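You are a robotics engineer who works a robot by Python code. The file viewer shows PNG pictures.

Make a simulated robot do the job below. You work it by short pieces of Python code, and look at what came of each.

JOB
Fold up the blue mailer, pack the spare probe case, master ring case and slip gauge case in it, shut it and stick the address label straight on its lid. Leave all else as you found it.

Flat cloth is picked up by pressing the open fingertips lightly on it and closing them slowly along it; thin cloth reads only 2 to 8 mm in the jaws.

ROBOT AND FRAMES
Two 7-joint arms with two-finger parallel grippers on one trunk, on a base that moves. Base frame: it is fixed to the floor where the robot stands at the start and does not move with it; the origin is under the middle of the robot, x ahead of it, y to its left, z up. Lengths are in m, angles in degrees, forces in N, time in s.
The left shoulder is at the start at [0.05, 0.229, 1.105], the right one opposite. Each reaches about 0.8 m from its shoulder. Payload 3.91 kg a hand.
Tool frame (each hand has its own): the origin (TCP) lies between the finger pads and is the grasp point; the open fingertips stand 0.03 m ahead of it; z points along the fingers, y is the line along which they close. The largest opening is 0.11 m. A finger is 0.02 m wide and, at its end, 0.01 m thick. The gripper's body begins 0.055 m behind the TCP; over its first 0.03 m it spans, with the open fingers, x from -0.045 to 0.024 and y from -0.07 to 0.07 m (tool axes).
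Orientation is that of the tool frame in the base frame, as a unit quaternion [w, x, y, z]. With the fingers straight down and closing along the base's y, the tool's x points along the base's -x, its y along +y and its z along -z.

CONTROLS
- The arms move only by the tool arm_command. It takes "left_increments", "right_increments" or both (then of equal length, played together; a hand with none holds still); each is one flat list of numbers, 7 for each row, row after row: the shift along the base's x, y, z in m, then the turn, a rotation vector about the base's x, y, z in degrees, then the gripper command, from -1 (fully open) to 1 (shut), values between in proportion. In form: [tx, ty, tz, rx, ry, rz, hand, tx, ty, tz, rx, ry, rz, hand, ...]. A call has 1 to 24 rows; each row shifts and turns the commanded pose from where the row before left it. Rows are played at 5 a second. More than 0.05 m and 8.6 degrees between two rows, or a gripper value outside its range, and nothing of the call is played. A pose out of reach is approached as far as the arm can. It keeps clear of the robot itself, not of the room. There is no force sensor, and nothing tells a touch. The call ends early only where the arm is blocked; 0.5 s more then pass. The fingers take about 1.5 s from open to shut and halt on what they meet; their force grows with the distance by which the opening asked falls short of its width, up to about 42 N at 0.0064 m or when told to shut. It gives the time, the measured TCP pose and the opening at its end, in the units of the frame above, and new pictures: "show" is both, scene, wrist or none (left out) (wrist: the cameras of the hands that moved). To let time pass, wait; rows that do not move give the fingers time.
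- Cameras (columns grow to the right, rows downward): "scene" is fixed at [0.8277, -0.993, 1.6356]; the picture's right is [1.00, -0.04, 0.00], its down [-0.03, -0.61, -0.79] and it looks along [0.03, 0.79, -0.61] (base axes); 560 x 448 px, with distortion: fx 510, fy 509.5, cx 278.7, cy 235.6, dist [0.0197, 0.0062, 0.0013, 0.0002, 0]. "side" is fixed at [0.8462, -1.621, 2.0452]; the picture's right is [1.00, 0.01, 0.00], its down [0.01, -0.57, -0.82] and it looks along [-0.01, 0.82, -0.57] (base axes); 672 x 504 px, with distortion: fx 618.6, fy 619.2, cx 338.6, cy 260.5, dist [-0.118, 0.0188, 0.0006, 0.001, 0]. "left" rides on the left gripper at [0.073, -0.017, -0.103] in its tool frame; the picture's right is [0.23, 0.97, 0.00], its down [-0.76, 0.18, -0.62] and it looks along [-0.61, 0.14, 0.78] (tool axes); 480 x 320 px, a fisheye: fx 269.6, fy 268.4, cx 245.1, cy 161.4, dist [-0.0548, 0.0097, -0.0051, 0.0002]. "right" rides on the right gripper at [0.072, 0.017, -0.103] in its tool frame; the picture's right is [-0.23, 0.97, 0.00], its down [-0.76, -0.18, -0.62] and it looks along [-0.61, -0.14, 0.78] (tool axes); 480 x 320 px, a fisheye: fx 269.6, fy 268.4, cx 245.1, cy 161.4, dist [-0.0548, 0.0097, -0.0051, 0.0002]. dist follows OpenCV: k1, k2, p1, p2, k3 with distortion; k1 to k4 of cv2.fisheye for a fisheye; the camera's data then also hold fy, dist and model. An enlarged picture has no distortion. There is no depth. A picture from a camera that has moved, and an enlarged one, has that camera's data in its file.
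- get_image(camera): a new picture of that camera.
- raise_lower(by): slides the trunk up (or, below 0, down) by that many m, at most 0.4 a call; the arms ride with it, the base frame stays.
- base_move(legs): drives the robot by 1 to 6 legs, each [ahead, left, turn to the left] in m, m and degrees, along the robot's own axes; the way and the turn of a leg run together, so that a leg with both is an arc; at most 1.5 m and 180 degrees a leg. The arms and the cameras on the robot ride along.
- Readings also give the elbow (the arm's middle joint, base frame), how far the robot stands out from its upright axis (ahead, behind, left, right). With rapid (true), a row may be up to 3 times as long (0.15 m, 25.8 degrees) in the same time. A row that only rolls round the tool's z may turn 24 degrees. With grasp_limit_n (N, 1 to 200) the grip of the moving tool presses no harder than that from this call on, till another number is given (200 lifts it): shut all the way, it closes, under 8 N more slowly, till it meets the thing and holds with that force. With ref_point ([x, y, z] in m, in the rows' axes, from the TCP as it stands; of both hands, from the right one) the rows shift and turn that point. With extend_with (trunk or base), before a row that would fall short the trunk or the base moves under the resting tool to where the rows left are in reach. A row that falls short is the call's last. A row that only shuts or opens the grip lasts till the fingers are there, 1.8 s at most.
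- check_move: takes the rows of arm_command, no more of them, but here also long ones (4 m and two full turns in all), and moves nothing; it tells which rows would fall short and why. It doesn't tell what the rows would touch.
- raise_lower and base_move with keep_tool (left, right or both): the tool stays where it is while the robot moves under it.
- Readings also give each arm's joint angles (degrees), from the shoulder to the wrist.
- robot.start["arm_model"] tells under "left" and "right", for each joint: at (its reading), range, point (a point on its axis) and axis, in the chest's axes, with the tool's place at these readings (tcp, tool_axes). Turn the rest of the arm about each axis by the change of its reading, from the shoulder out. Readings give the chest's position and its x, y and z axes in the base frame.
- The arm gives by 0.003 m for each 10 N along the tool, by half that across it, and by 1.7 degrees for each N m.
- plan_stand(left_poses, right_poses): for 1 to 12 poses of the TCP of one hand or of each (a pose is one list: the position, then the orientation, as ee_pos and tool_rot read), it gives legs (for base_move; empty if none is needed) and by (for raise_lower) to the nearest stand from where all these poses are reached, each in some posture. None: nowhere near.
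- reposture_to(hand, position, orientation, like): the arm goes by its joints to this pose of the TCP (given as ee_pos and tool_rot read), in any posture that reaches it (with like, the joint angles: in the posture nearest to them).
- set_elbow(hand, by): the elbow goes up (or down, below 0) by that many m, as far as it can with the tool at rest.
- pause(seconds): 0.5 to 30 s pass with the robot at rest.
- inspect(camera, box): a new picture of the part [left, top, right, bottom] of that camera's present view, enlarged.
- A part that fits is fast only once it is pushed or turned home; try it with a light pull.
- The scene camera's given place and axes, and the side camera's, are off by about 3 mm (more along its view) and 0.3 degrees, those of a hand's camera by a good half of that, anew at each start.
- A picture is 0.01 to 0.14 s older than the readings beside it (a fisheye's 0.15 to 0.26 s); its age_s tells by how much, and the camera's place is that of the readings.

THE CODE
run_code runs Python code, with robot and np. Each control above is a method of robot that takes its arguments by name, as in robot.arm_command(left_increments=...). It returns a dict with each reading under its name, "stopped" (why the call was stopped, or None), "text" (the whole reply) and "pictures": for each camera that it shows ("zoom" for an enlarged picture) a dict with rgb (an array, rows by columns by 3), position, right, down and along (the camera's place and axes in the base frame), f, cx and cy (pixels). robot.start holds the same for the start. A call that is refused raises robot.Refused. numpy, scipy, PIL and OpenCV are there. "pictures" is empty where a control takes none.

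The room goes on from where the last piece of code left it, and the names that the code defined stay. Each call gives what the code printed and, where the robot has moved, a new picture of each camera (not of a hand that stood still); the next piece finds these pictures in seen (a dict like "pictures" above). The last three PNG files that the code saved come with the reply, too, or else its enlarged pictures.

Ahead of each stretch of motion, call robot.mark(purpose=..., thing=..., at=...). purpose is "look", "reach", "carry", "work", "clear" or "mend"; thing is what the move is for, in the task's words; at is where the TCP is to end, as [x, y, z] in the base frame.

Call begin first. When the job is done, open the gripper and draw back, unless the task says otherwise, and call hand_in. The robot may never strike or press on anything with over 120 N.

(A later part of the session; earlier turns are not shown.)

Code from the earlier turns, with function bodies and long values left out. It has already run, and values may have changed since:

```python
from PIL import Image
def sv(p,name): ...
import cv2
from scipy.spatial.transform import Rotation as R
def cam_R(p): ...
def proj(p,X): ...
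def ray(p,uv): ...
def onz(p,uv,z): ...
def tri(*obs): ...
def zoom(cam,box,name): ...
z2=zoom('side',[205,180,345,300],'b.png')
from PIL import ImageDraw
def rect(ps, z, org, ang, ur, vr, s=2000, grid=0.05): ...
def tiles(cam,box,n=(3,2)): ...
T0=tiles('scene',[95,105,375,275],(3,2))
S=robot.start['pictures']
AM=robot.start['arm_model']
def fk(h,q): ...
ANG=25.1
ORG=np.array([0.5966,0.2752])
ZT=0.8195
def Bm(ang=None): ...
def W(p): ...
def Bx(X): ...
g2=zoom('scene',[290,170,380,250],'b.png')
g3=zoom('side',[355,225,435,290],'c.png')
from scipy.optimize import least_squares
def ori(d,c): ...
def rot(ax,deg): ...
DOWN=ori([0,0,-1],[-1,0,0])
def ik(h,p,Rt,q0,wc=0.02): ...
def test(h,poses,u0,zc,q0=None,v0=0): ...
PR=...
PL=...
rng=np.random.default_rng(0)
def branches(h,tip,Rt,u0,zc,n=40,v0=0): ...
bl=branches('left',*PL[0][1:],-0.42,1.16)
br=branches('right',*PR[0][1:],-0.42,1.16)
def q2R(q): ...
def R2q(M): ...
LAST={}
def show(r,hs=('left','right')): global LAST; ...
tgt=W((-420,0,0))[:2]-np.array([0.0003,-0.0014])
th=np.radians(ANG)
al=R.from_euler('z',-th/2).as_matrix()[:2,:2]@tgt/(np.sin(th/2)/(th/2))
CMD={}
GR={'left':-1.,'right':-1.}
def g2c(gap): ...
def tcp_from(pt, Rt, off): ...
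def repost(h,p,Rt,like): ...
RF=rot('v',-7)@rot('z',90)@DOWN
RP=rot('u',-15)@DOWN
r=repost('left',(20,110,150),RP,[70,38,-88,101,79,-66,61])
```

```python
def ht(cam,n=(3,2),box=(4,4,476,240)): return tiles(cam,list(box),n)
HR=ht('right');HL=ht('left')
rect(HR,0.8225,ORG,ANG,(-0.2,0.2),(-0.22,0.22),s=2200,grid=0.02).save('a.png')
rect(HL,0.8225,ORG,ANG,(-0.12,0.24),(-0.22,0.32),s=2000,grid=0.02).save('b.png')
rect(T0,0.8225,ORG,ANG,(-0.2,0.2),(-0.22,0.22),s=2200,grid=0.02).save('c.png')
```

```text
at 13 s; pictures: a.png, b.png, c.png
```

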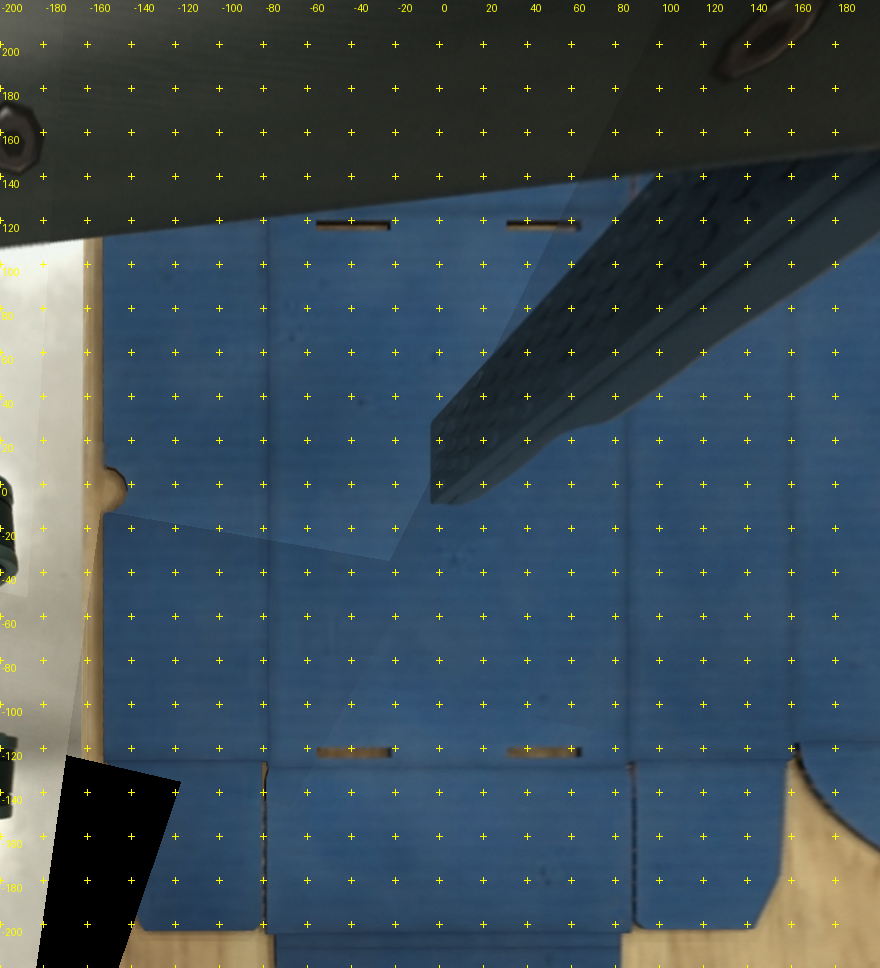

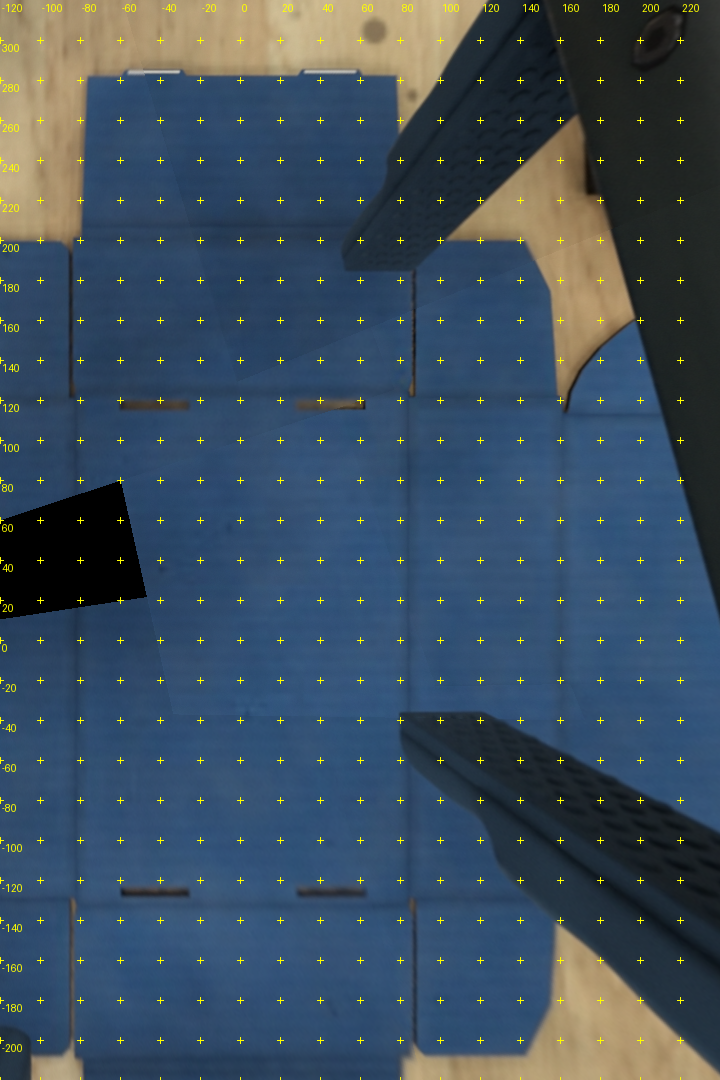

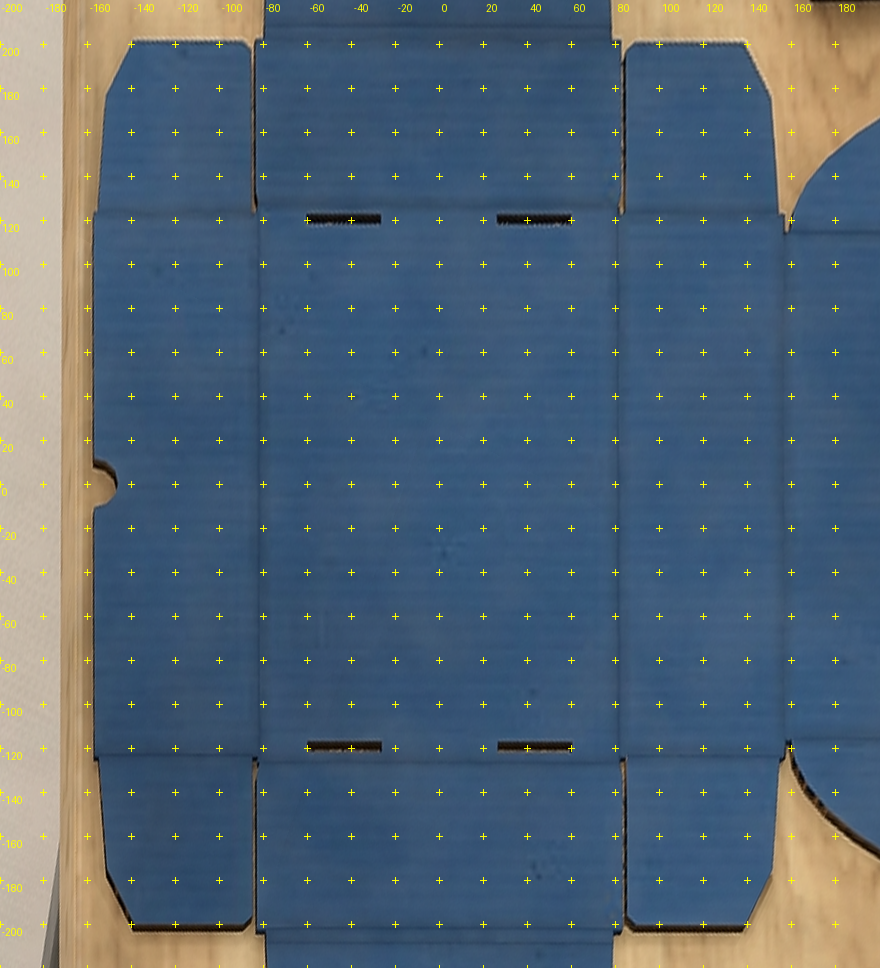

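```python
def overlay(p,polys,name=None,scale=1,col=(255,255,0)):
    I=Image.fromarray(np.asarray(p['rgb']).astype(np.uint8))
    if scale!=1: I=I.resize((int(I.width*scale),int(I.height*scale)),Image.BICUBIC)
    d=ImageDraw.Draw(I)
    for P in polys:
        P=np.array(P,float)
        if len(P)>1: P=np.concatenate([np.linspace(P[i],P[i+1],6) for i in range(len(P)-1)])
        if (((P-p['position'])@p['along'])<0.01).any(): continue
        q=(proj(p,P)+0.5)*scale-0.5
        if len(P)==1: d.ellipse([q[0,0]-2,q[0,1]-2,q[0,0]+2,q[0,1]+2],outline=col)
        else: d.line([tuple(x) for x in q],fill=col)
    if name: I.save(name)
    return I
def cat(ims,name,ncol=None):
    ncol=ncol or len(ims);w=max(i.width for i in ims);h=max(i.height for i in ims)
    O=Image.new('RGB',(w*ncol,h*((len(ims)+ncol-1)//ncol)))
    for k,i in enumerate(ims): O.paste(i,((k%ncol)*w,(k//ncol)*h))
    O.save(name)
def toolpts(r,h,P): return np.array(r[h+'_ee_pos'])+(q2R(r[h+'_tool_rot'])@np.array(P,float).T/1000).T
ims=[];FZ={}
for h,boxes in [('right',[[110,105,190,185],[320,65,400,145]]),('left',[[90,65,170,145],[315,105,395,185]])]:
    for s,b in zip((-1,1),boxes):
        p=robot.inspect(camera=h,box=b)['pictures']['zoom'];FZ[h,s]=p
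        P=toolpts(LAST,h,[[10,55*s,0],[10,55*s,30],[-10,55*s,30],[-10,55*s,0]])
        print(h,s,np.round(proj(p,P[1:3]),1))
        ims.append(overlay(p,[P,toolpts(LAST,h,[[10,55*s,30],[10,65*s,30],[10,65*s,0]])]))
cat(ims,'a.png',2)
```

```text
right -1 [[272.6 124.9]
 [344.7 263.4]]
right 1 [[102.3 168. ]
 [101.8 313.9]]
left -1 [[392.7 168.4]
 [391.6 315.6]]
left 1 [[144.  137.7]
 [ 73.3 269.2]]
at 13 s; pictures: a.png
```

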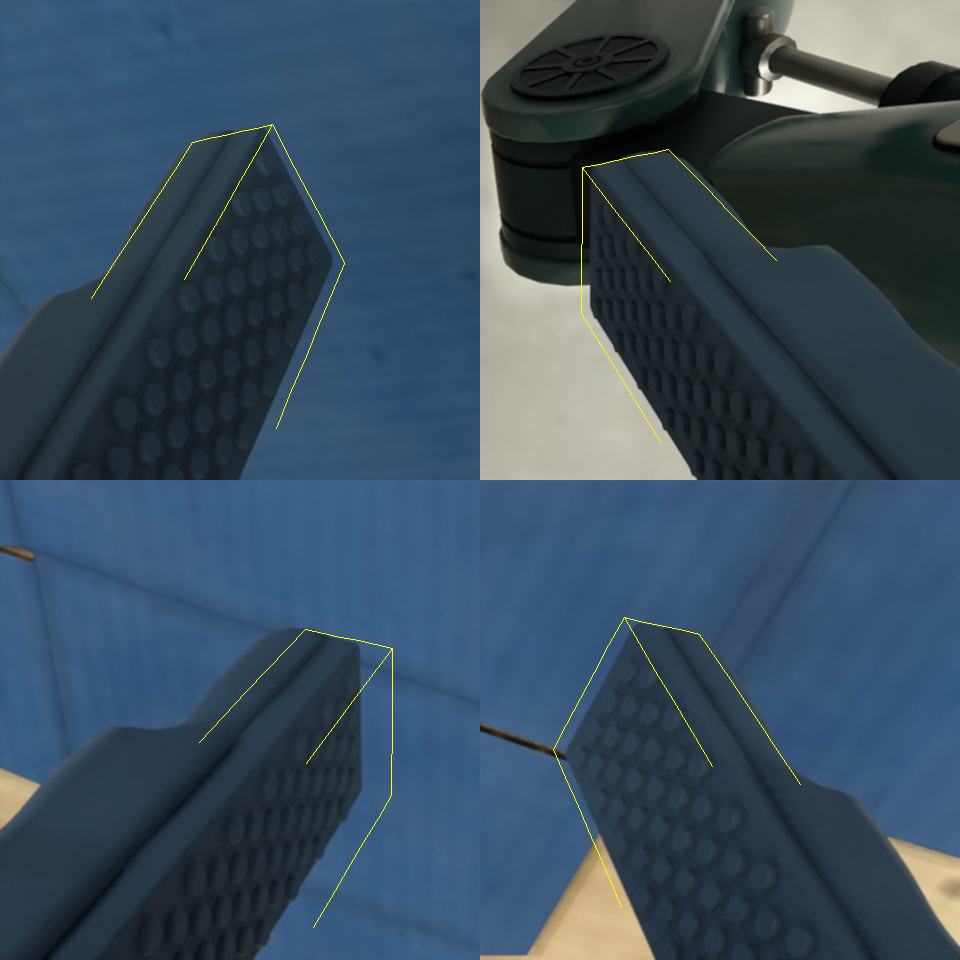

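```python
obsF={('right',-1):[(266,130),(333,261)],('right',1):[(111,170),(111,308)],('left',-1):[(358,166),(361,309)],('left',1):[(153,146),(87,277)]}
obsS={'right':[(-39.1,-122),(47.3,-122),(-39.3,117.5),(46.8,117.5)],'left':[(-42.5,-126),(45.75,-126.2),(-42.75,117.2),(45.5,117.5)],'scene':[(-43.2,-119.3),(43.2,-119.3),(-43.6,120.5),(42.7,120.5)]}
cams={'right':seen['right'],'left':seen['left'],'scene':S['scene'],'side':S['side']}
uvS={k:proj(cams[k],[W((a,b,3)) for a,b in v]) for k,v in obsS.items()}
uvS['side']=proj(S['side'],[onz(z2,uv,0.8225) for uv in [(345,333.5),(442,308.5),(254.5,196),(345,176)]])
def corr(p,c):  # c: shift (mm) and turn (deg) in the camera's own axes
    M=cam_R(p);q=dict(p);q['position']=np.asarray(p['position'])+M.T@np.array(c[:3])/1000
    M2=R.from_rotvec(np.radians(c[3:])).as_matrix()@M;q['right'],q['down'],q['along']=M2;return q
names=['right','left','scene','side'];R0=LAST
# extra fixed-camera points: label corners, knots
lab_s=[(84,166),(313,129),(374,218),(137,259)];lab_d=[(136,186),(387,153),(442,249),(187,285)]
def res(x):
    C={n:x[6*i:6*i+6] for i,n in enumerate(names)};cu,cv,cz,an,a,b,w,y0=x[24:32];o=[]
    P=[W(np.array([cu,cv,cz])+rot('z',an)@[su*a,sv_*b,0]) for sv_ in(-1,1) for su in(-1,1)]
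    for n in names:
        o+=list(((proj(corr(cams[n],C[n]),P)-uvS[n])/(0.6 if n in('left','right') else 0.2)).ravel())
        sg=[1.7,1.7,1.7,.17,.17,.17] if n in('left','right') else [3,3,5,.3,.3,.3]
        o+=list(C[n]/sg)
    for (h,s),uv in obsF.items():
        Pq=toolpts(R0,h,[[w,y0*s,30],[-w,y0*s,30]])
        pz=FZ[h,s];uv0=proj(cams[h],[ray(pz,u)[0]+ray(pz,u)[1]*0.16 for u in uv])
        o+=list(((proj(corr(cams[h],C[h]),Pq)-uv0)/0.5).ravel())
    for k,(us,ud) in enumerate(zip(lab_s,lab_d)):
        X=W(x[32+3*k:35+3*k])
        for n,pz,u in(('scene',g2,us),('side',g3,ud)):
            o+=list((proj(corr(cams[n],C[n]),X)-proj(cams[n],ray(pz,u)[0]+ray(pz,u)[1])).ravel()/0.2)
    return np.array(o+[(y0-55.7)/0.7,(w-9.5)/0.7])
x0=np.r_[np.zeros(24),0,0,3,0,43.2,120,9.5,56,np.concatenate([Bx(tri((g2,a),(g3,b))[0]) for a,b in zip(lab_s,lab_d)])]
s=least_squares(res,x0);print(s.cost,np.round(s.x[:24].reshape(4,6),2),np.round(s.x[24:32],2),np.round(s.x[32:].reshape(4,3),1))
CC={n:s.x[6*i:6*i+6] for i,n in enumerate(names)};BA=s.x.copy();LABW=[W(x) for x in s.x[32:].reshape(4,3)]
```

```text
8.516624594333225 [[-0.33 -0.08 -0.03  0.06 -0.15  0.  ]
 [ 1.29 -1.06  4.2   0.06  0.04  0.14]
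 [ 0.85 -0.63 -0.04 -0.01 -0.11  0.12]
 [ 0.19  0.16  0.23 -0.09 -0.05 -0.06]] [  2.63  -1.95   3.77   0.15  43.17 119.48   9.47  56.16] [[ 223.  -310.1   87.5]
 [ 330.4 -336.7   91. ]
 [ 317.7 -406.6   88.1]
 [ 217.  -369.8   75.2]]
at 13 s; pictures: none, as the robot has not moved
```

```python
ORG=W((2.63,-1.95,0))[:2];ANG=25.25
def img(cam,box=None):
    p=robot.inspect(camera=cam,box=[int(b) for b in box])['pictures']['zoom'] if box is not None else robot.get_image(camera=cam)['pictures'][cam]
    return fix(p,cam)
def fix(p,cam): return corr(p,CC[cam])
def cur(h): return (Bx(CMD[h][0]),Bm().T@CMD[h][1],GR[h])
def slerp(A,B,t): return R.from_rotvec(R.from_matrix(B@A.T).as_rotvec()*t).as_matrix()@A
def seg(a,b,n=None,v=40,w=8,ease=False):
    d=np.linalg.norm(np.array(b[0])-a[0]);an=np.degrees(R.from_matrix(b[1]@a[1].T).magnitude())
    n=max(n or 1,int(np.ceil(d/v-1e-6)),int(np.ceil(an/w-1e-6)))
    return [(np.array(a[0])+(np.array(b[0])-a[0])*t,slerp(a[1],b[1],t),b[2]) for t in np.arange(1,n+1)/n]
def path(h,wps,start=None,**k):
    a=start or cur(h);o=[]
    for b in wps:
        o+=seg(a,b[:3],n=(b[3] if len(b)>3 else None),**k);a=o[-1]
    return o
def incs(h,rows,c=None):
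    p0,R0_=c or CMD[h];o=[]
    for p,Rt,g in rows:
        p1=W(p);R1=Bm()@Rt
        o+=list(p1-p0)+list(np.degrees(R.from_matrix(R1@R0_.T).as_rotvec()))+[g];p0,R0_=p1,R1
    return [float(x) for x in o],(p0,R0_)
def pad(L,Rr):
    n=max(len(L or []),len(Rr or []))
    return {h:rows+[rows[-1]]*(n-len(rows)) for h,rows in(('left',L),('right',Rr)) if rows},n
def chk(L=None,Rr=None):
    d,n=pad(L,Rr);idx=sorted(set(np.round(np.linspace(0,n-1,min(n,24))).astype(int)))
    r=robot.check_move(**{h+'_increments':incs(h,[rows[i] for i in idx])[0] for h,rows in d.items()});print('check',n,'rows:',r['text']);return r
def go(L=None,Rr=None,**k):
    d,n=pad(L,Rr);nc=(n+23)//24;cuts=np.round(np.linspace(0,n,nc+1)).astype(int)
    for a,b in zip(cuts[:-1],cuts[1:]):
        kw={};new={}
        for h,rows in d.items(): kw[h+'_increments'],new[h]=incs(h,rows[a:b])
        r=robot.arm_command(show='none',**kw,**k)
        for h in d: CMD[h]=new[h];GR[h]=d[h][b-1][2]
        if r['stopped'] or 'short' in r['text']:
            print(r['text']);show(r);raise RuntimeError('stopped')
    show(r)
    for h in d: print('   err',h,np.round(Bx(r[h+'_ee_pos'])-cur(h)[0],1),np.round(np.degrees(R.from_matrix(Bm().T@q2R(r[h+'_tool_rot'])@cur(h)[1].T).as_rotvec()),1))
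    return r
def P(pt,Rt,gap,off=(0,0,30),n=None):
    t=(tcp_from(pt,Rt,off),Rt,g2c(gap));return t+(n,) if n else t
RP=rot('u',-20)@rot('z',-90)@DOWN
Lr=path('left',[P((0,60,25),RP,56),P((0,55,9),RP,56,n=2),P((0,55,3),RP,56,n=2)])
offR=(0,25,30)  # tip edge of the outer pad
Rr=path('right',[P((-162,-35,25),RF,50,offR,n=len(Lr)-2),P((-162,-35,6),RF,50,offR,n=2)])
chk(Lr,Rr)
robot.mark(purpose='reach',thing='base and front wall of the blue mailer',at=list(W(Rr[-1][0])))
r=go(Lr,Rr)
```

```text
check 16 rows: every row is in reach
t 16.3 stopped None
  l tcp [-0.3 65.2 34.5] tip [-0.3 54.9  6.3] z [ 0.   -0.34 -0.94] x [ 0.    0.94 -0.34] gap 56.5 [ 69.  36. -89. 104.  79. -65. -24.]
  r tcp [-140.2  -34.7   38.5] tip [-136.6  -34.7    8.7] z [ 0.12 -0.   -0.99] x [-0. -1.  0.] gap 49.7 [  79.   20. -107.  127.   63.  -83.   21.]
   err left [-0.3 -0.   3.3] [-0.1 -0.1 -0.1]
   err right [ 0.7  0.3 -0.3] [-0.1  0.  -0.2]
at 16 s; pictures: scene, right, left, side
```

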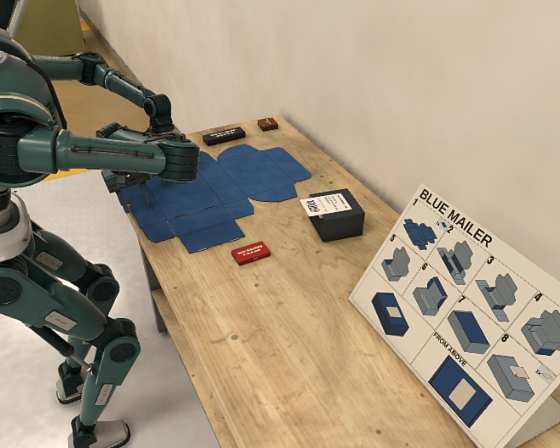

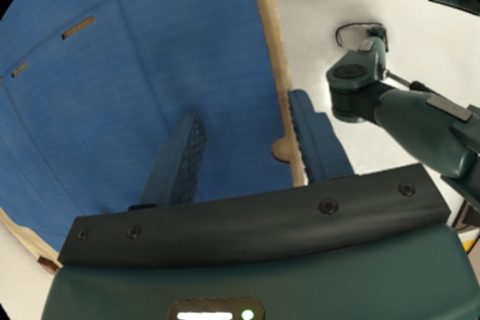

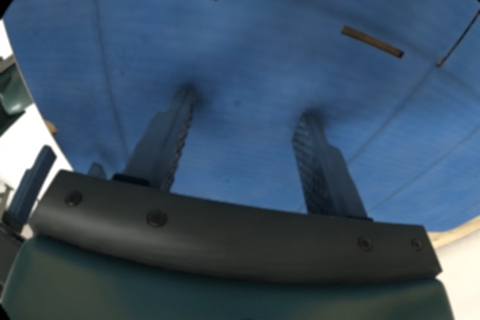

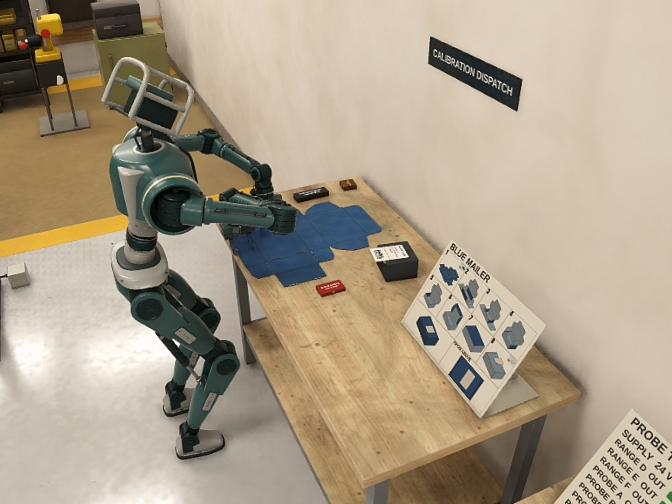

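```python
HF=np.array([-81.7,0,2.0])
def arcF(phi,r,v=-35): 
    a=np.radians(phi);return np.array([HF[0]-r*np.cos(a),v,HF[2]+r*np.sin(a)])
robot.mark(purpose='work',thing='front wall of the blue mailer',at=list(W(arcF(25,75))))
rows=[P((-160,-35,0.8),RF,50,offR),P((-157.5,-35,0.8),RF,50,offR),P((-155.2,-35,0.8),RF,50,offR),P((-155.2,-35,0.8),RF,50,offR)]
for phi,lean in[(3,7),(7,8),(12,10),(18,13),(25,16)]:
    rows.append(P(arcF(phi,73.5)+[0,0,-1.5],rot('v',-lean)@rot('z',90)@DOWN,50,offR))
r=go(None,rows)
sv(img('right',[160,20,400,200]),'a.png');sv(img('scene',[90,140,220,250]),'b.png')
```

```text
t 18.5 stopped None
  l tcp [-0.2 65.2 34.4] tip [-0.2 54.8  6.2] z [ 0.   -0.34 -0.94] x [ 0.    0.94 -0.34] gap 56.5 [ 69.  36. -89. 104.  79. -65. -24.]
  r tcp [-132.9  -34.8   67.9] tip [-124.7  -34.7   39.1] z [ 0.28  0.   -0.96] x [-0. -1. -0.] gap 49.7 [  82.   19. -106.  132.   58.  -88.   26.]
   err right [-0.4  0.2  0.6] [ 0.1 -0.  -0.1]
at 19 s; pictures: scene, right, side, a.png, b.png
```

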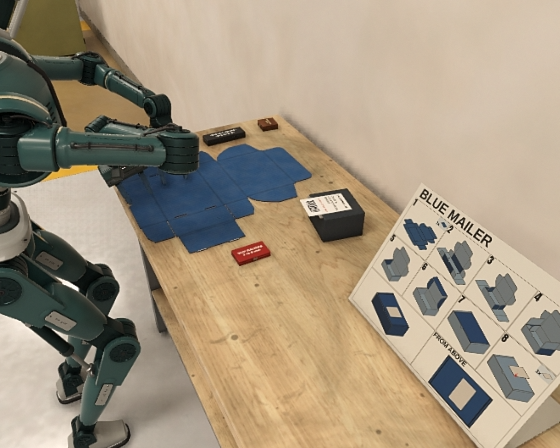

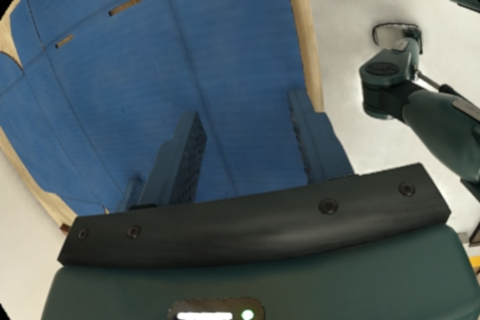

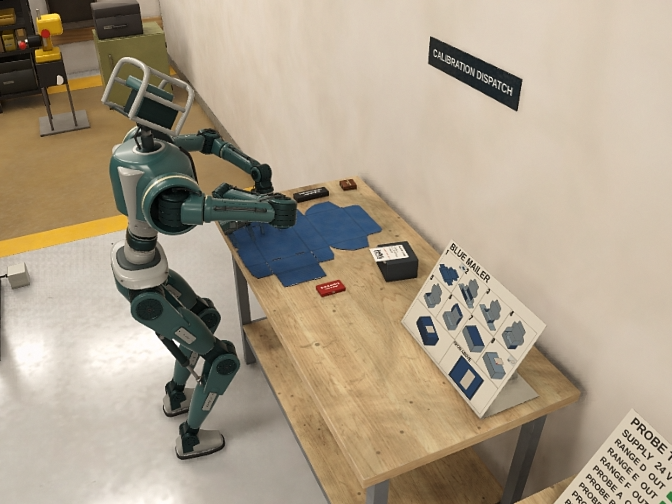

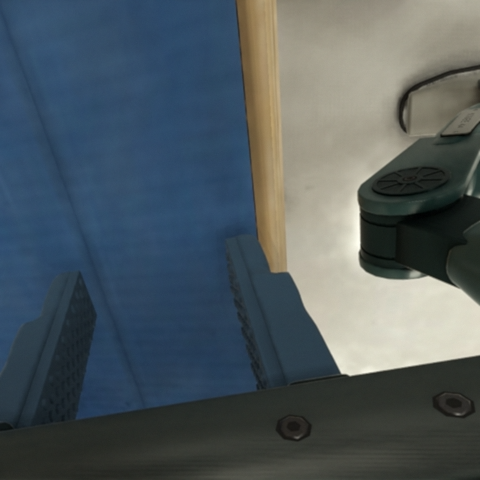

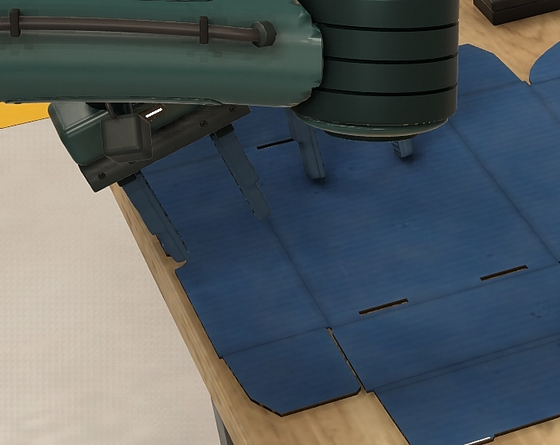

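```python
def ftiles(cam,box,n): return [fix(p,cam) for p in tiles(cam,box,n)]
T0f=[fix(p,'scene') for p in T0]
Tn=ftiles('scene',[95,105,375,275],(3,2))
a=rect(T0f,ZT+0.003,ORG,ANG,(-0.19,0.02),(-0.3,0.05),s=2400,grid=0.02);b=rect(Tn,ZT+0.003,ORG,ANG,(-0.19,0.02),(-0.3,0.05),s=2400,grid=0.02)
cat([a,b],'a.png')
HRn=ftiles('right',[4,4,476,240],(3,2))
rect(HRn,ZT+0.003,ORG,ANG,(-0.19,0.02),(-0.14,0.05),s=4000,grid=0.01).save('b.png')
def shift(ps0,ps1,c,hw=0.02,z=0.003):
    A=[np.asarray(rect(ps,ZT+z,ORG,ANG,(c[0]/1000-hw,c[0]/1000+hw),(c[1]/1000-hw,c[1]/1000+hw),s=4000,grid=0)).astype(np.float32) for ps in(ps0,ps1)]
    m=24;res_=cv2.matchTemplate(A[1],A[0][m:-m,m:-m],cv2.TM_CCOEFF_NORMED);_,mx,_,l=cv2.minMaxLoc(res_)
    return (l[0]-m)/4,-(l[1]-m)/4,round(mx,2)
for c in[(-145,-195),(-80,-205),(-78,-282),(76,-282),(145,-195),(380,-105),(380,105)]: print(c,shift(T0f,Tn,c))
```

```text
(-145, -195) (0.25, 0.0, 0.99)
(-80, -205) (0.25, -0.25, 0.99)
(-78, -282) (0.5, 0.0, 0.99)
(76, -282) (0.5, 0.0, 1.0)
(145, -195) (0.25, 0.0, 0.99)
(380, -105) (0.0, 0.0, 1.0)
(380, 105) (0.0, 0.25, 1.0)
at 19 s; pictures: a.png, b.png
```

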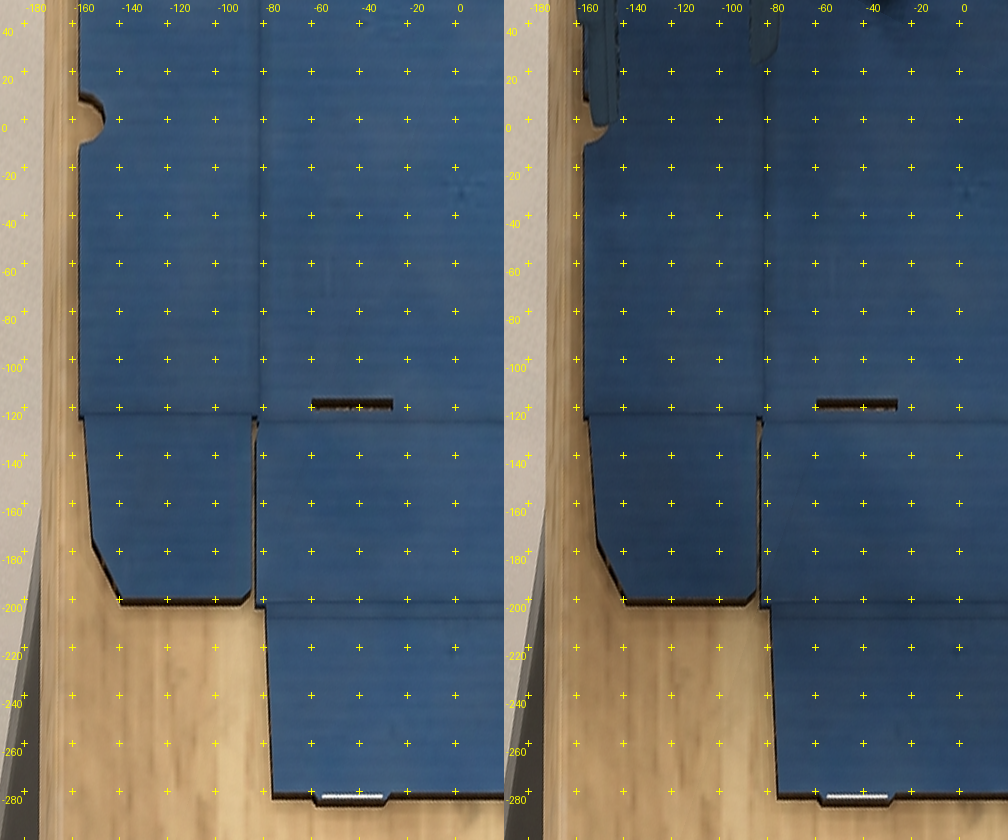

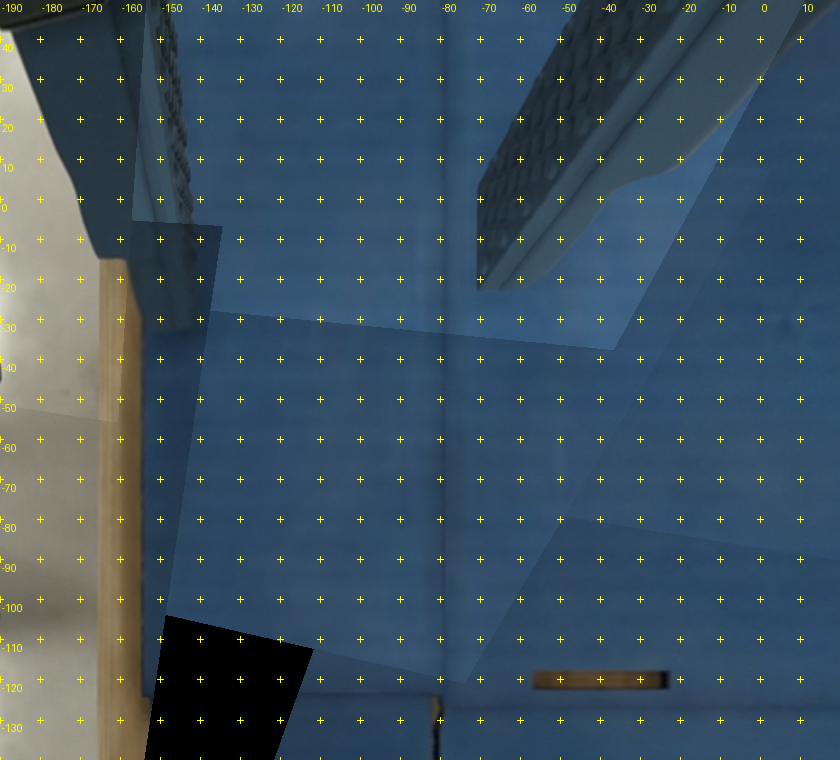

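```python
robot.mark(purpose='mend',thing='front wall of the blue mailer',at=list(W((-128,-35,34))))
rows=path('right',[P((-159,-35,9),RF,50,offR,n=3),P((-159,-35,0.6),RF,50,offR,n=2),P((-152.3,-35,0.6),RF,50,offR,n=3)])
r=go(None,rows)
sv(img('right',[250,60,350,160]),'a.png');sv(img('scene',[105,170,175,240]),'b.png')
Tn=ftiles('scene',[95,105,375,275],(3,2))
for c in[(-145,-195),(-78,-282),(380,-105),(380,105)]: print(c,shift(T0f,Tn,c))
```

```text
t 20.4 stopped None
  l tcp [-0.2 65.2 34.5] tip [-0.2 54.8  6.3] z [ 0.   -0.34 -0.94] x [ 0.    0.94 -0.34] gap 56.5 [ 69.  36. -89. 104.  79. -65. -24.]
  r tcp [-135.2  -33.2   34. ] tip [-131.8  -33.2    4.2] z [ 0.11  0.   -0.99] x [-0. -1. -0.] gap 50.3 [  78.   21. -106.  125.   63.  -82.   18.]
   err right [-4.1  1.8  0.6] [ 0.1  0.4 -0. ]
(-145, -195) (0.25, 0.0, 0.99)
(-78, -282) (0.5, 0.0, 0.99)
(380, -105) (0.25, 0.25, 1.0)
(380, 105) (0.0, 0.25, 1.0)
at 20 s; pictures: scene, right, side, a.png, b.png
```

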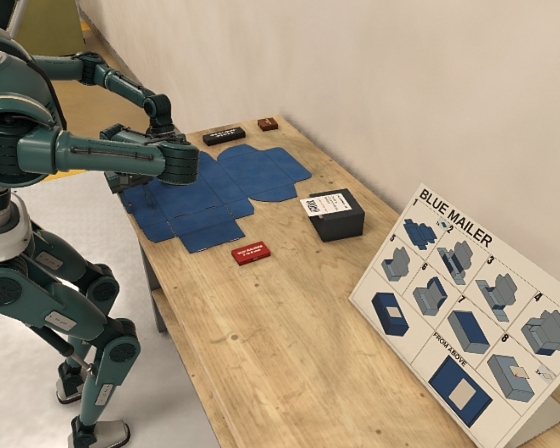

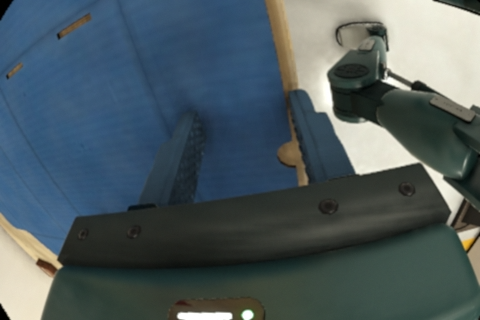

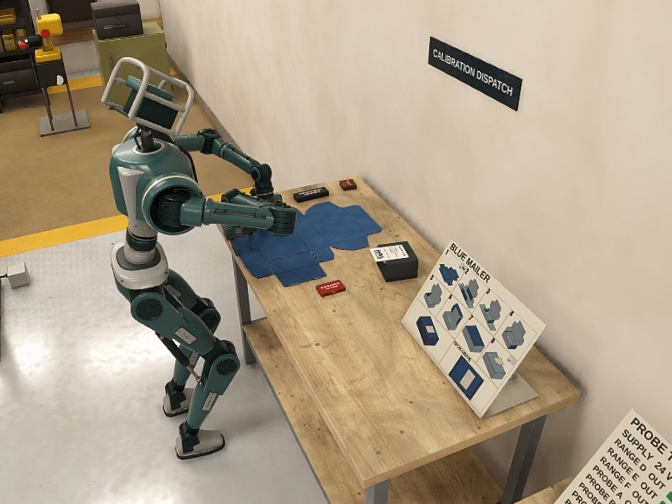

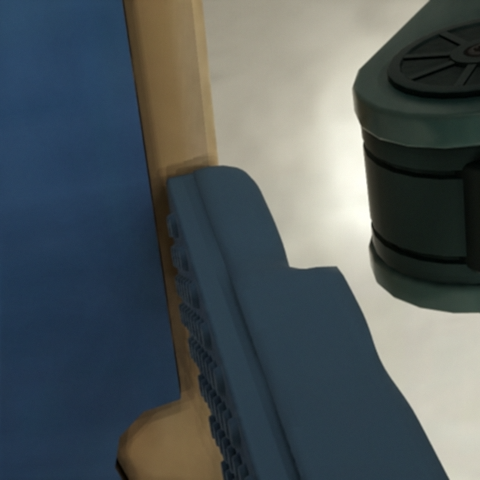

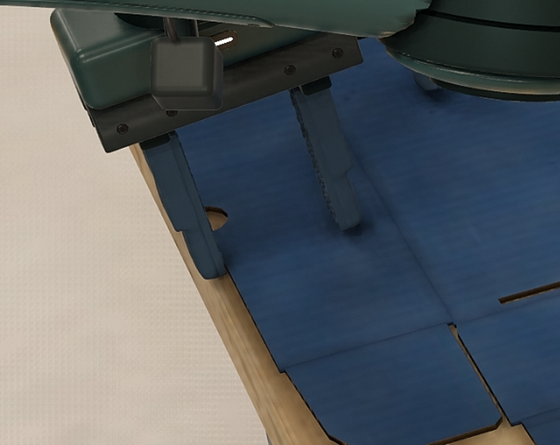

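```python
robot.mark(purpose='work',thing='front wall of the blue mailer',at=list(W(arcF(20,71)+[25,0,35])))
rows=[]
for phi,lean in[(1.5,7),(3.5,8),(6,10),(9,12),(13,14),(18,16)]:
    rows.append(P(arcF(phi,70.6)+[0,0,-1.4],rot('v',-lean)@rot('z',90)@DOWN,50,offR))
r=go(None,rows)
sv(img('right',[160,20,400,200]),'a.png');sv(img('scene',[90,140,220,250]),'b.png')
```

```text
t 22.0 stopped None
  l tcp [ 0.7 65.3 34.5] tip [ 0.7 54.9  6.4] z [ 0.   -0.35 -0.94] x [ 0.    0.94 -0.35] gap 56.6 [ 69.  37. -88. 104.  79. -65. -24.]
  r tcp [-132.2  -35.    58.2] tip [-123.8  -34.9   29.4] z [ 0.28  0.   -0.96] x [ 0. -1. -0.] gap 49.8 [  82.   19. -107.  131.   56.  -87.   26.]
   err right [ 0.9 -0.   0.1] [ 0.1 -0.1  0. ]
at 22 s; pictures: scene, right, side, a.png, b.png
```

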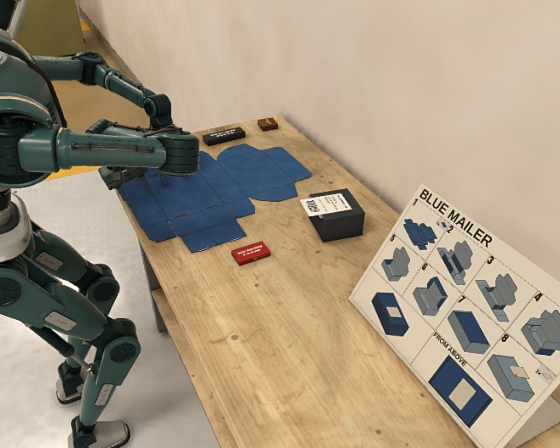

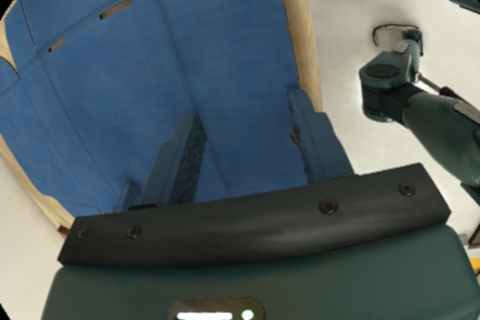

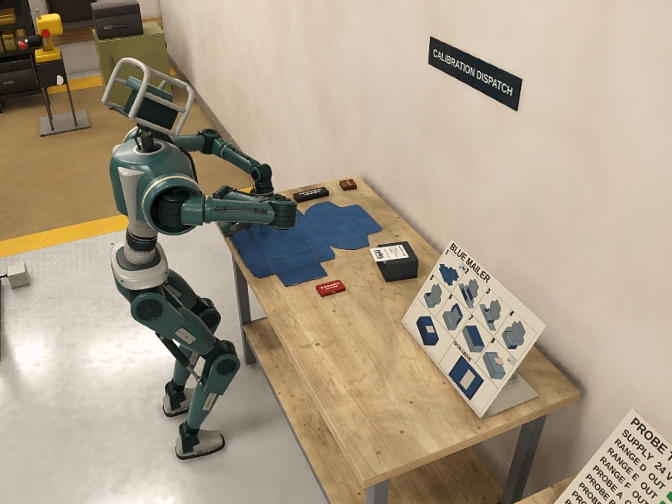

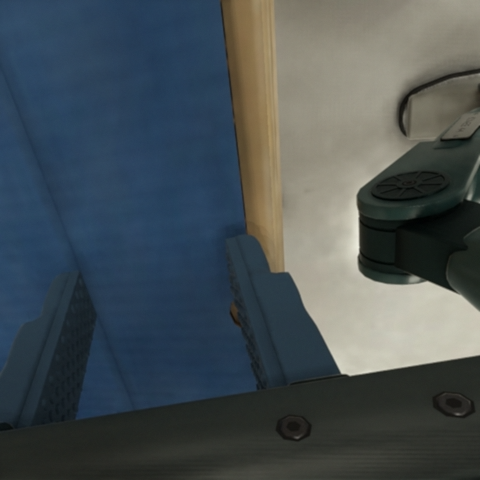

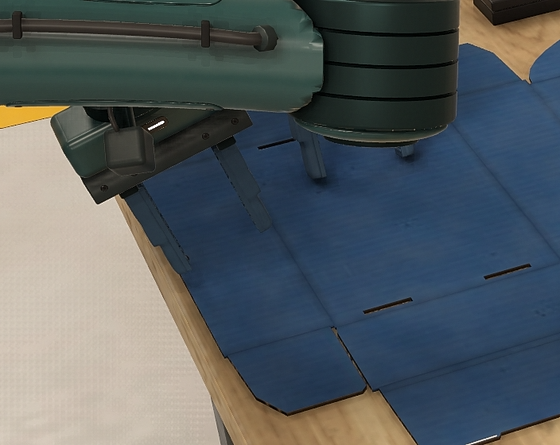

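```python
Tn=ftiles('scene',[95,105,375,275],(3,2))
def shift(ps0,ps1,c,hw=0.03,z=0.003,m=56):
    A=[np.asarray(rect(ps,ZT+z,ORG,ANG,(c[0]/1000-hw,c[0]/1000+hw),(c[1]/1000-hw,c[1]/1000+hw),s=4000,grid=0)).astype(np.float32) for ps in(ps0,ps1)]
    res_=cv2.matchTemplate(A[1],A[0][m:-m,m:-m],cv2.TM_CCOEFF_NORMED);_,mx,_,l=cv2.minMaxLoc(res_)
    return (l[0]-m)/4,-(l[1]-m)/4,round(mx,2)
for c in[(-145,-195),(-78,-282),(76,-282),(145,-195),(380,-105),(380,105),(285,178)]: print(c,shift(T0f,Tn,c))
rect(Tn,ZT+0.003,ORG,ANG,(-0.2,0.45),(-0.33,0.3),s=1500).save('a.png')
HRn=ftiles('right',[4,4,476,240],(3,2))
rect(HRn,ZT+0.003,ORG,ANG,(-0.19,0.02),(-0.14,0.05),s=4000,grid=0.01).save('b.png')
```

```text
(-145, -195) (4.0, -1.0, 0.98)
(-78, -282) (4.75, -0.75, 0.98)
(76, -282) (4.75, 0.5, 0.99)
(145, -195) (3.75, 1.25, 0.98)
(380, -105) (3.0, 3.5, 0.99)
(380, 105) (1.0, 3.5, 0.99)
(285, 178) (0.5, 2.5, 1.0)
at 22 s; pictures: a.png, b.png
```

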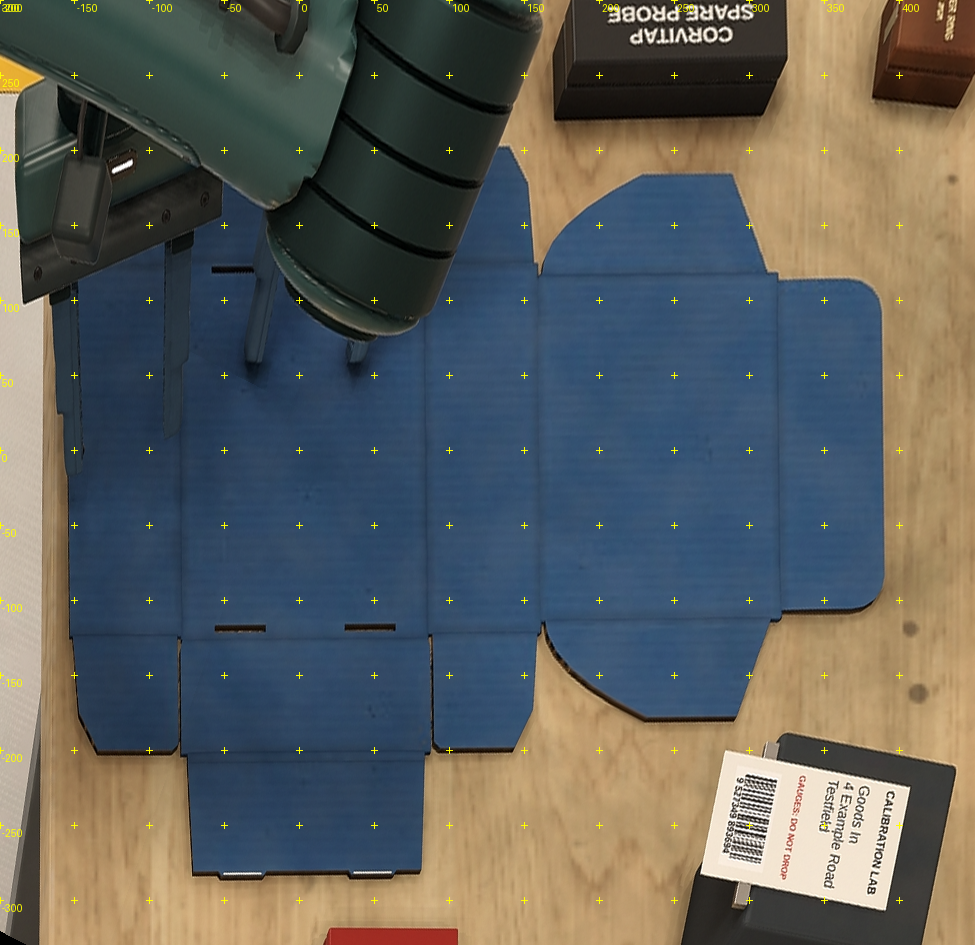

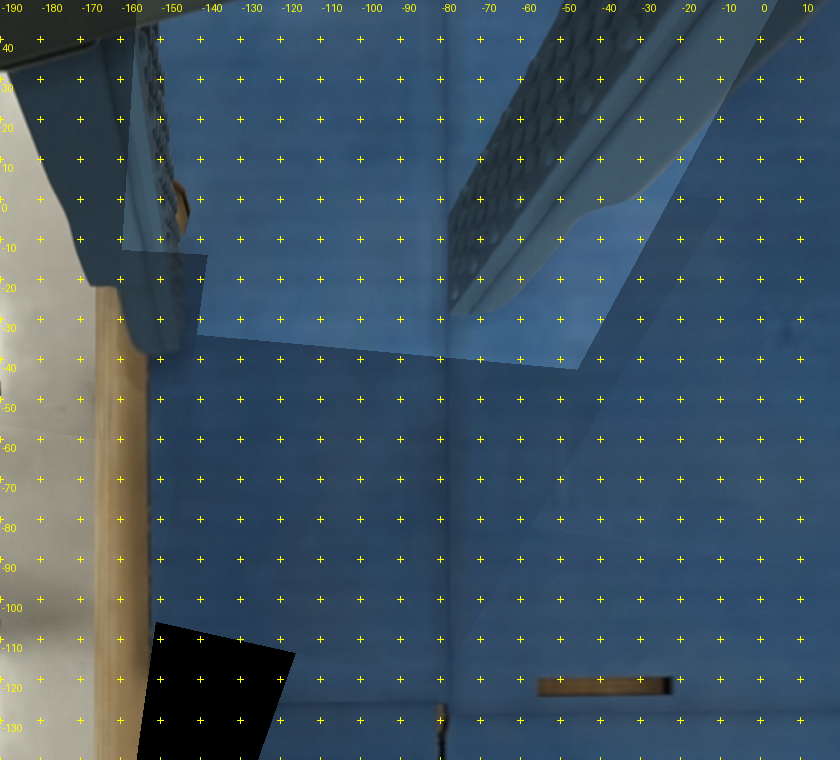

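```python
robot.mark(purpose='carry',thing='blue mailer to the table edge',at=list(W(cur('left')[0]+[-115,0,0])))
r0=LAST
r=robot.base_move(legs=[[-0.115,0,0]]);print(r['text']);show(r)
Tn=ftiles('scene',[45,105,345,300],(3,2))
rect(Tn,ZT+0.003,ORG,ANG,(-0.3,0.35),(-0.33,0.33),s=1500).save('a.png')
```

```text
t: 23.4
left_ee_pos: [0.4649, 0.2835, 0.8555]
left_tool_rot: [0.147, 0.529, 0.83, -0.094]
left_finger_gap: 0.0566
left_joint angles: [69.3, 36.7, -88.6, 104.2, 79.2, -64.9, -23.7]
left_elbow: [0.2113, 0.5319, 1.0721]
right_ee_pos: [0.3892, 0.1367, 0.878]
right_tool_rot: [-0.119, 0.836, -0.531, 0.074]
right_finger_gap: 0.0498
right_joint angles: [81.9, 19.2, -107.4, 131.4, 56.1, -87.2, 26.4]
right_elbow: [0.5544, -0.0883, 1.1178]
trunk travel left (down, up): [-0.384, 0.119]
robot x, y, heading: [0.1073, 0.0503, 25.2]
stands out: [0.476, 0.295, 0.457, 0.38]
chest position: [0.1096, 0.0473, 1.1656]
chest axes: [[0.9066, 0.4221, 0.0011], [-0.4221, 0.9066, 0.0], [-0.0009, -0.0005, 1.0]]
t 23.4 stopped None
  l tcp [-118.2   65.6   36. ] tip [-118.3   55.3    7.8] z [-0.   -0.34 -0.94] x [ 0.    0.94 -0.34] gap 56.6 [ 69.  37. -89. 104.  79. -65. -24.]
  r tcp [-249.3  -34.8   58.5] tip [-241.   -34.8   29.7] z [ 0.28  0.   -0.96] x [-0. -1. -0.] gap 49.8 [  82.   19. -107.  131.   56.  -87.   26.]
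at 23 s; pictures: scene, right, left, side, a.png
```

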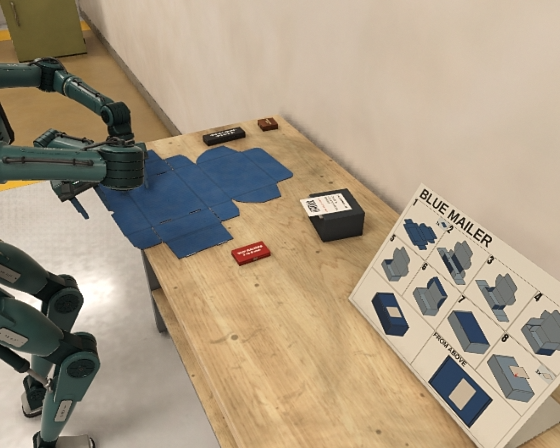

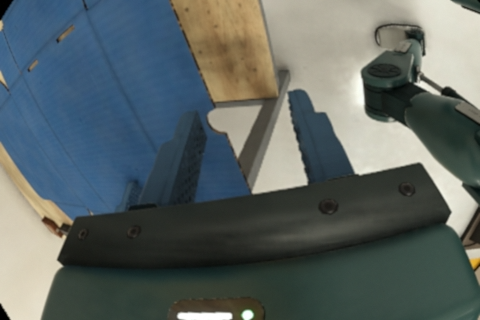

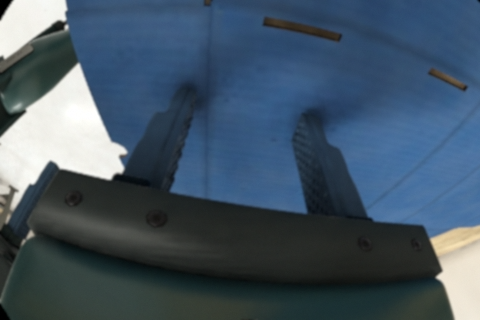

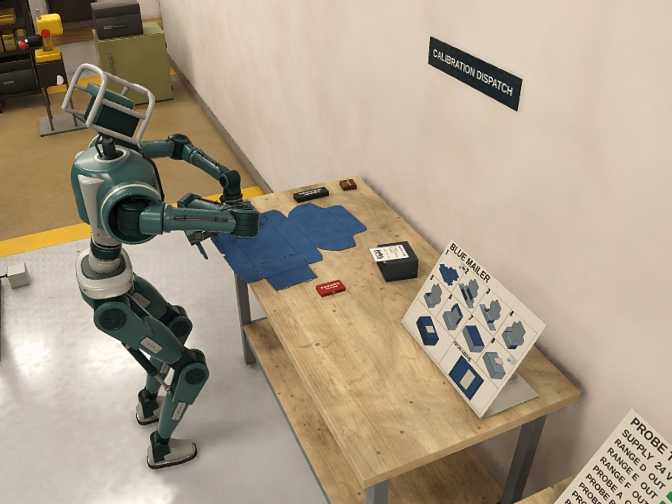

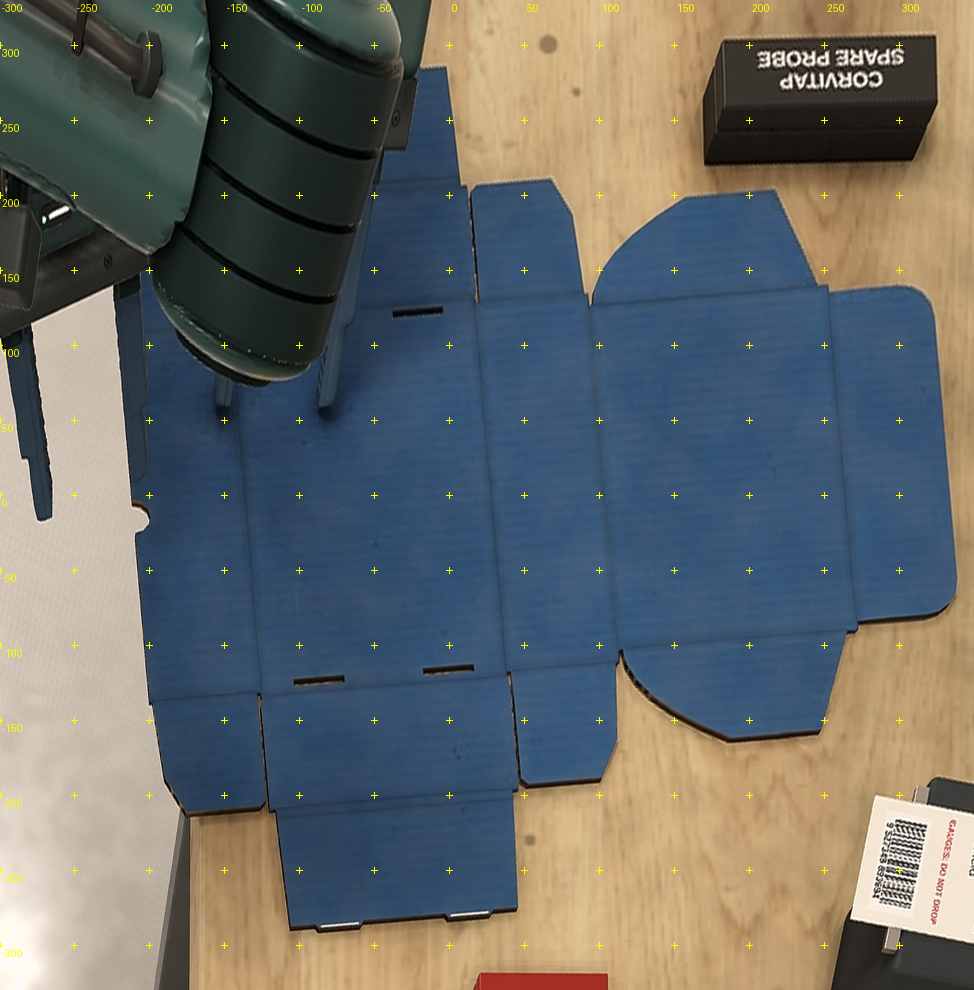

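```python
TORG=ORG.copy();TANG=ANG
dR=np.array(r['right_ee_pos'])-np.array(r0['right_ee_pos']);dL=np.array(r['left_ee_pos'])-np.array(r0['left_ee_pos'])
d=np.r_[(dR[:2]+dL[:2])/2,0]
for h in CMD: CMD[h]=(CMD[h][0]+d,CMD[h][1])
def reframe(du,dv,da):
    global ORG,ANG
    ORG=W((du,dv,0))[:2];ANG+=da
reframe(-54.3,-0.5,4.87)
print(cur('left')[0],cur('right')[0])
RP=rot('u',-15)@rot('z',-90)@DOWN
c=cur('left')
Lr=path('left',[(c[0]+[0,0,14],c[1],c[2]),P((14,55,16),RP,56,n=3),P((14,55,6),RP,56),P((14,54.5,1.5),RP,56)])
def Rlean(l): return rot('v',-l)@rot('z',90)@DOWN
def wallF(phi,l,s=18,v=-35):
    a=np.radians(phi);H=np.array([-81.7,v,1.5]);e=np.array([-np.cos(a),0,np.sin(a)]);n=np.array([-np.sin(a),0,-np.cos(a)])
    if phi<90-l: return H+75*e+1.5*n+s*Rlean(l)[:,2]
    return H+(75-s)*e+1.5*n
Rr=path('right',[P((-185,-35,2),Rlean(28),50,offR,n=3),P(wallF(0,35)+[-7,0,-7],Rlean(35),50,offR,n=3)])
n=max(len(Lr),len(Rr));Lr+=[Lr[-1]]*(n-len(Lr));Rr+=[Rr[-1]]*(n-len(Rr))
R2=[P(wallF(phi,l),Rlean(l),50,offR) for phi,l in[(0,35),(8,33),(18,30),(30,27),(42,23),(54,19),(66,15),(78,11),(88,7),(97,4),(105,1),(111,0),(115,0)]]
chk(Lr,Rr+R2)
robot.mark(purpose='reach',thing='base and front wall of the blue mailer',at=list(W(Rr[-1][0])))
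r=go(Lr,Rr)
robot.mark(purpose='work',thing='front wall of the blue mailer',at=list(W(R2[-1][0])))
r=go(None,R2[:8])
sv(img('right',[120,0,400,210]),'a.png');sv(img('scene',[70,140,220,270]),'b.png')
```

```text
[-57.87680273  71.19676423  31.19077862] [-198.99017566  -17.40384685   58.14538458]
check 19 rows: every row is in reach
t 24.9 stopped None
  l tcp [14.2 63.4 35. ] tip [14.2 55.6  6. ] z [-0.   -0.26 -0.97] x [ 0.    0.97 -0.26] gap 56.6 [ 72.  28. -87.  86.  81. -70. -28.]
  r tcp [-148.4  -36.    16.3] tip [-131.3  -36.    -8.3] z [ 0.57  0.   -0.82] x [-0. -1. -0.] gap 49.8 [  79.   20. -120.  128.   27.  -86.   28.]
   err left [0.2 1.1 4.5] [-0.1  0.  -0.2]
   err right [ 1.7 -1.  -0.9] [ 0.2  0.2 -0.2]
t 27.0 stopped None
  l tcp [15.6 61.8 36.2] tip [15.6 54.   7.2] z [ 0.   -0.26 -0.97] x [ 0.    0.97 -0.26] gap 56.1 [ 72.  28. -87.  86.  81. -70. -28.]
  r tcp [-76.6 -36.5  89.6] tip [-70.9 -36.4  60.1] z [ 0.19  0.01 -0.98] x [ 0. -1. -0.] gap 50.0 [  91.   25. -104.  111.   75.  -76.   -6.]
   err right [-0.1 -1.5 -1.5] [0.3 0.2 0.3]
at 27 s; pictures: scene, right, left, side, a.png, b.png
```

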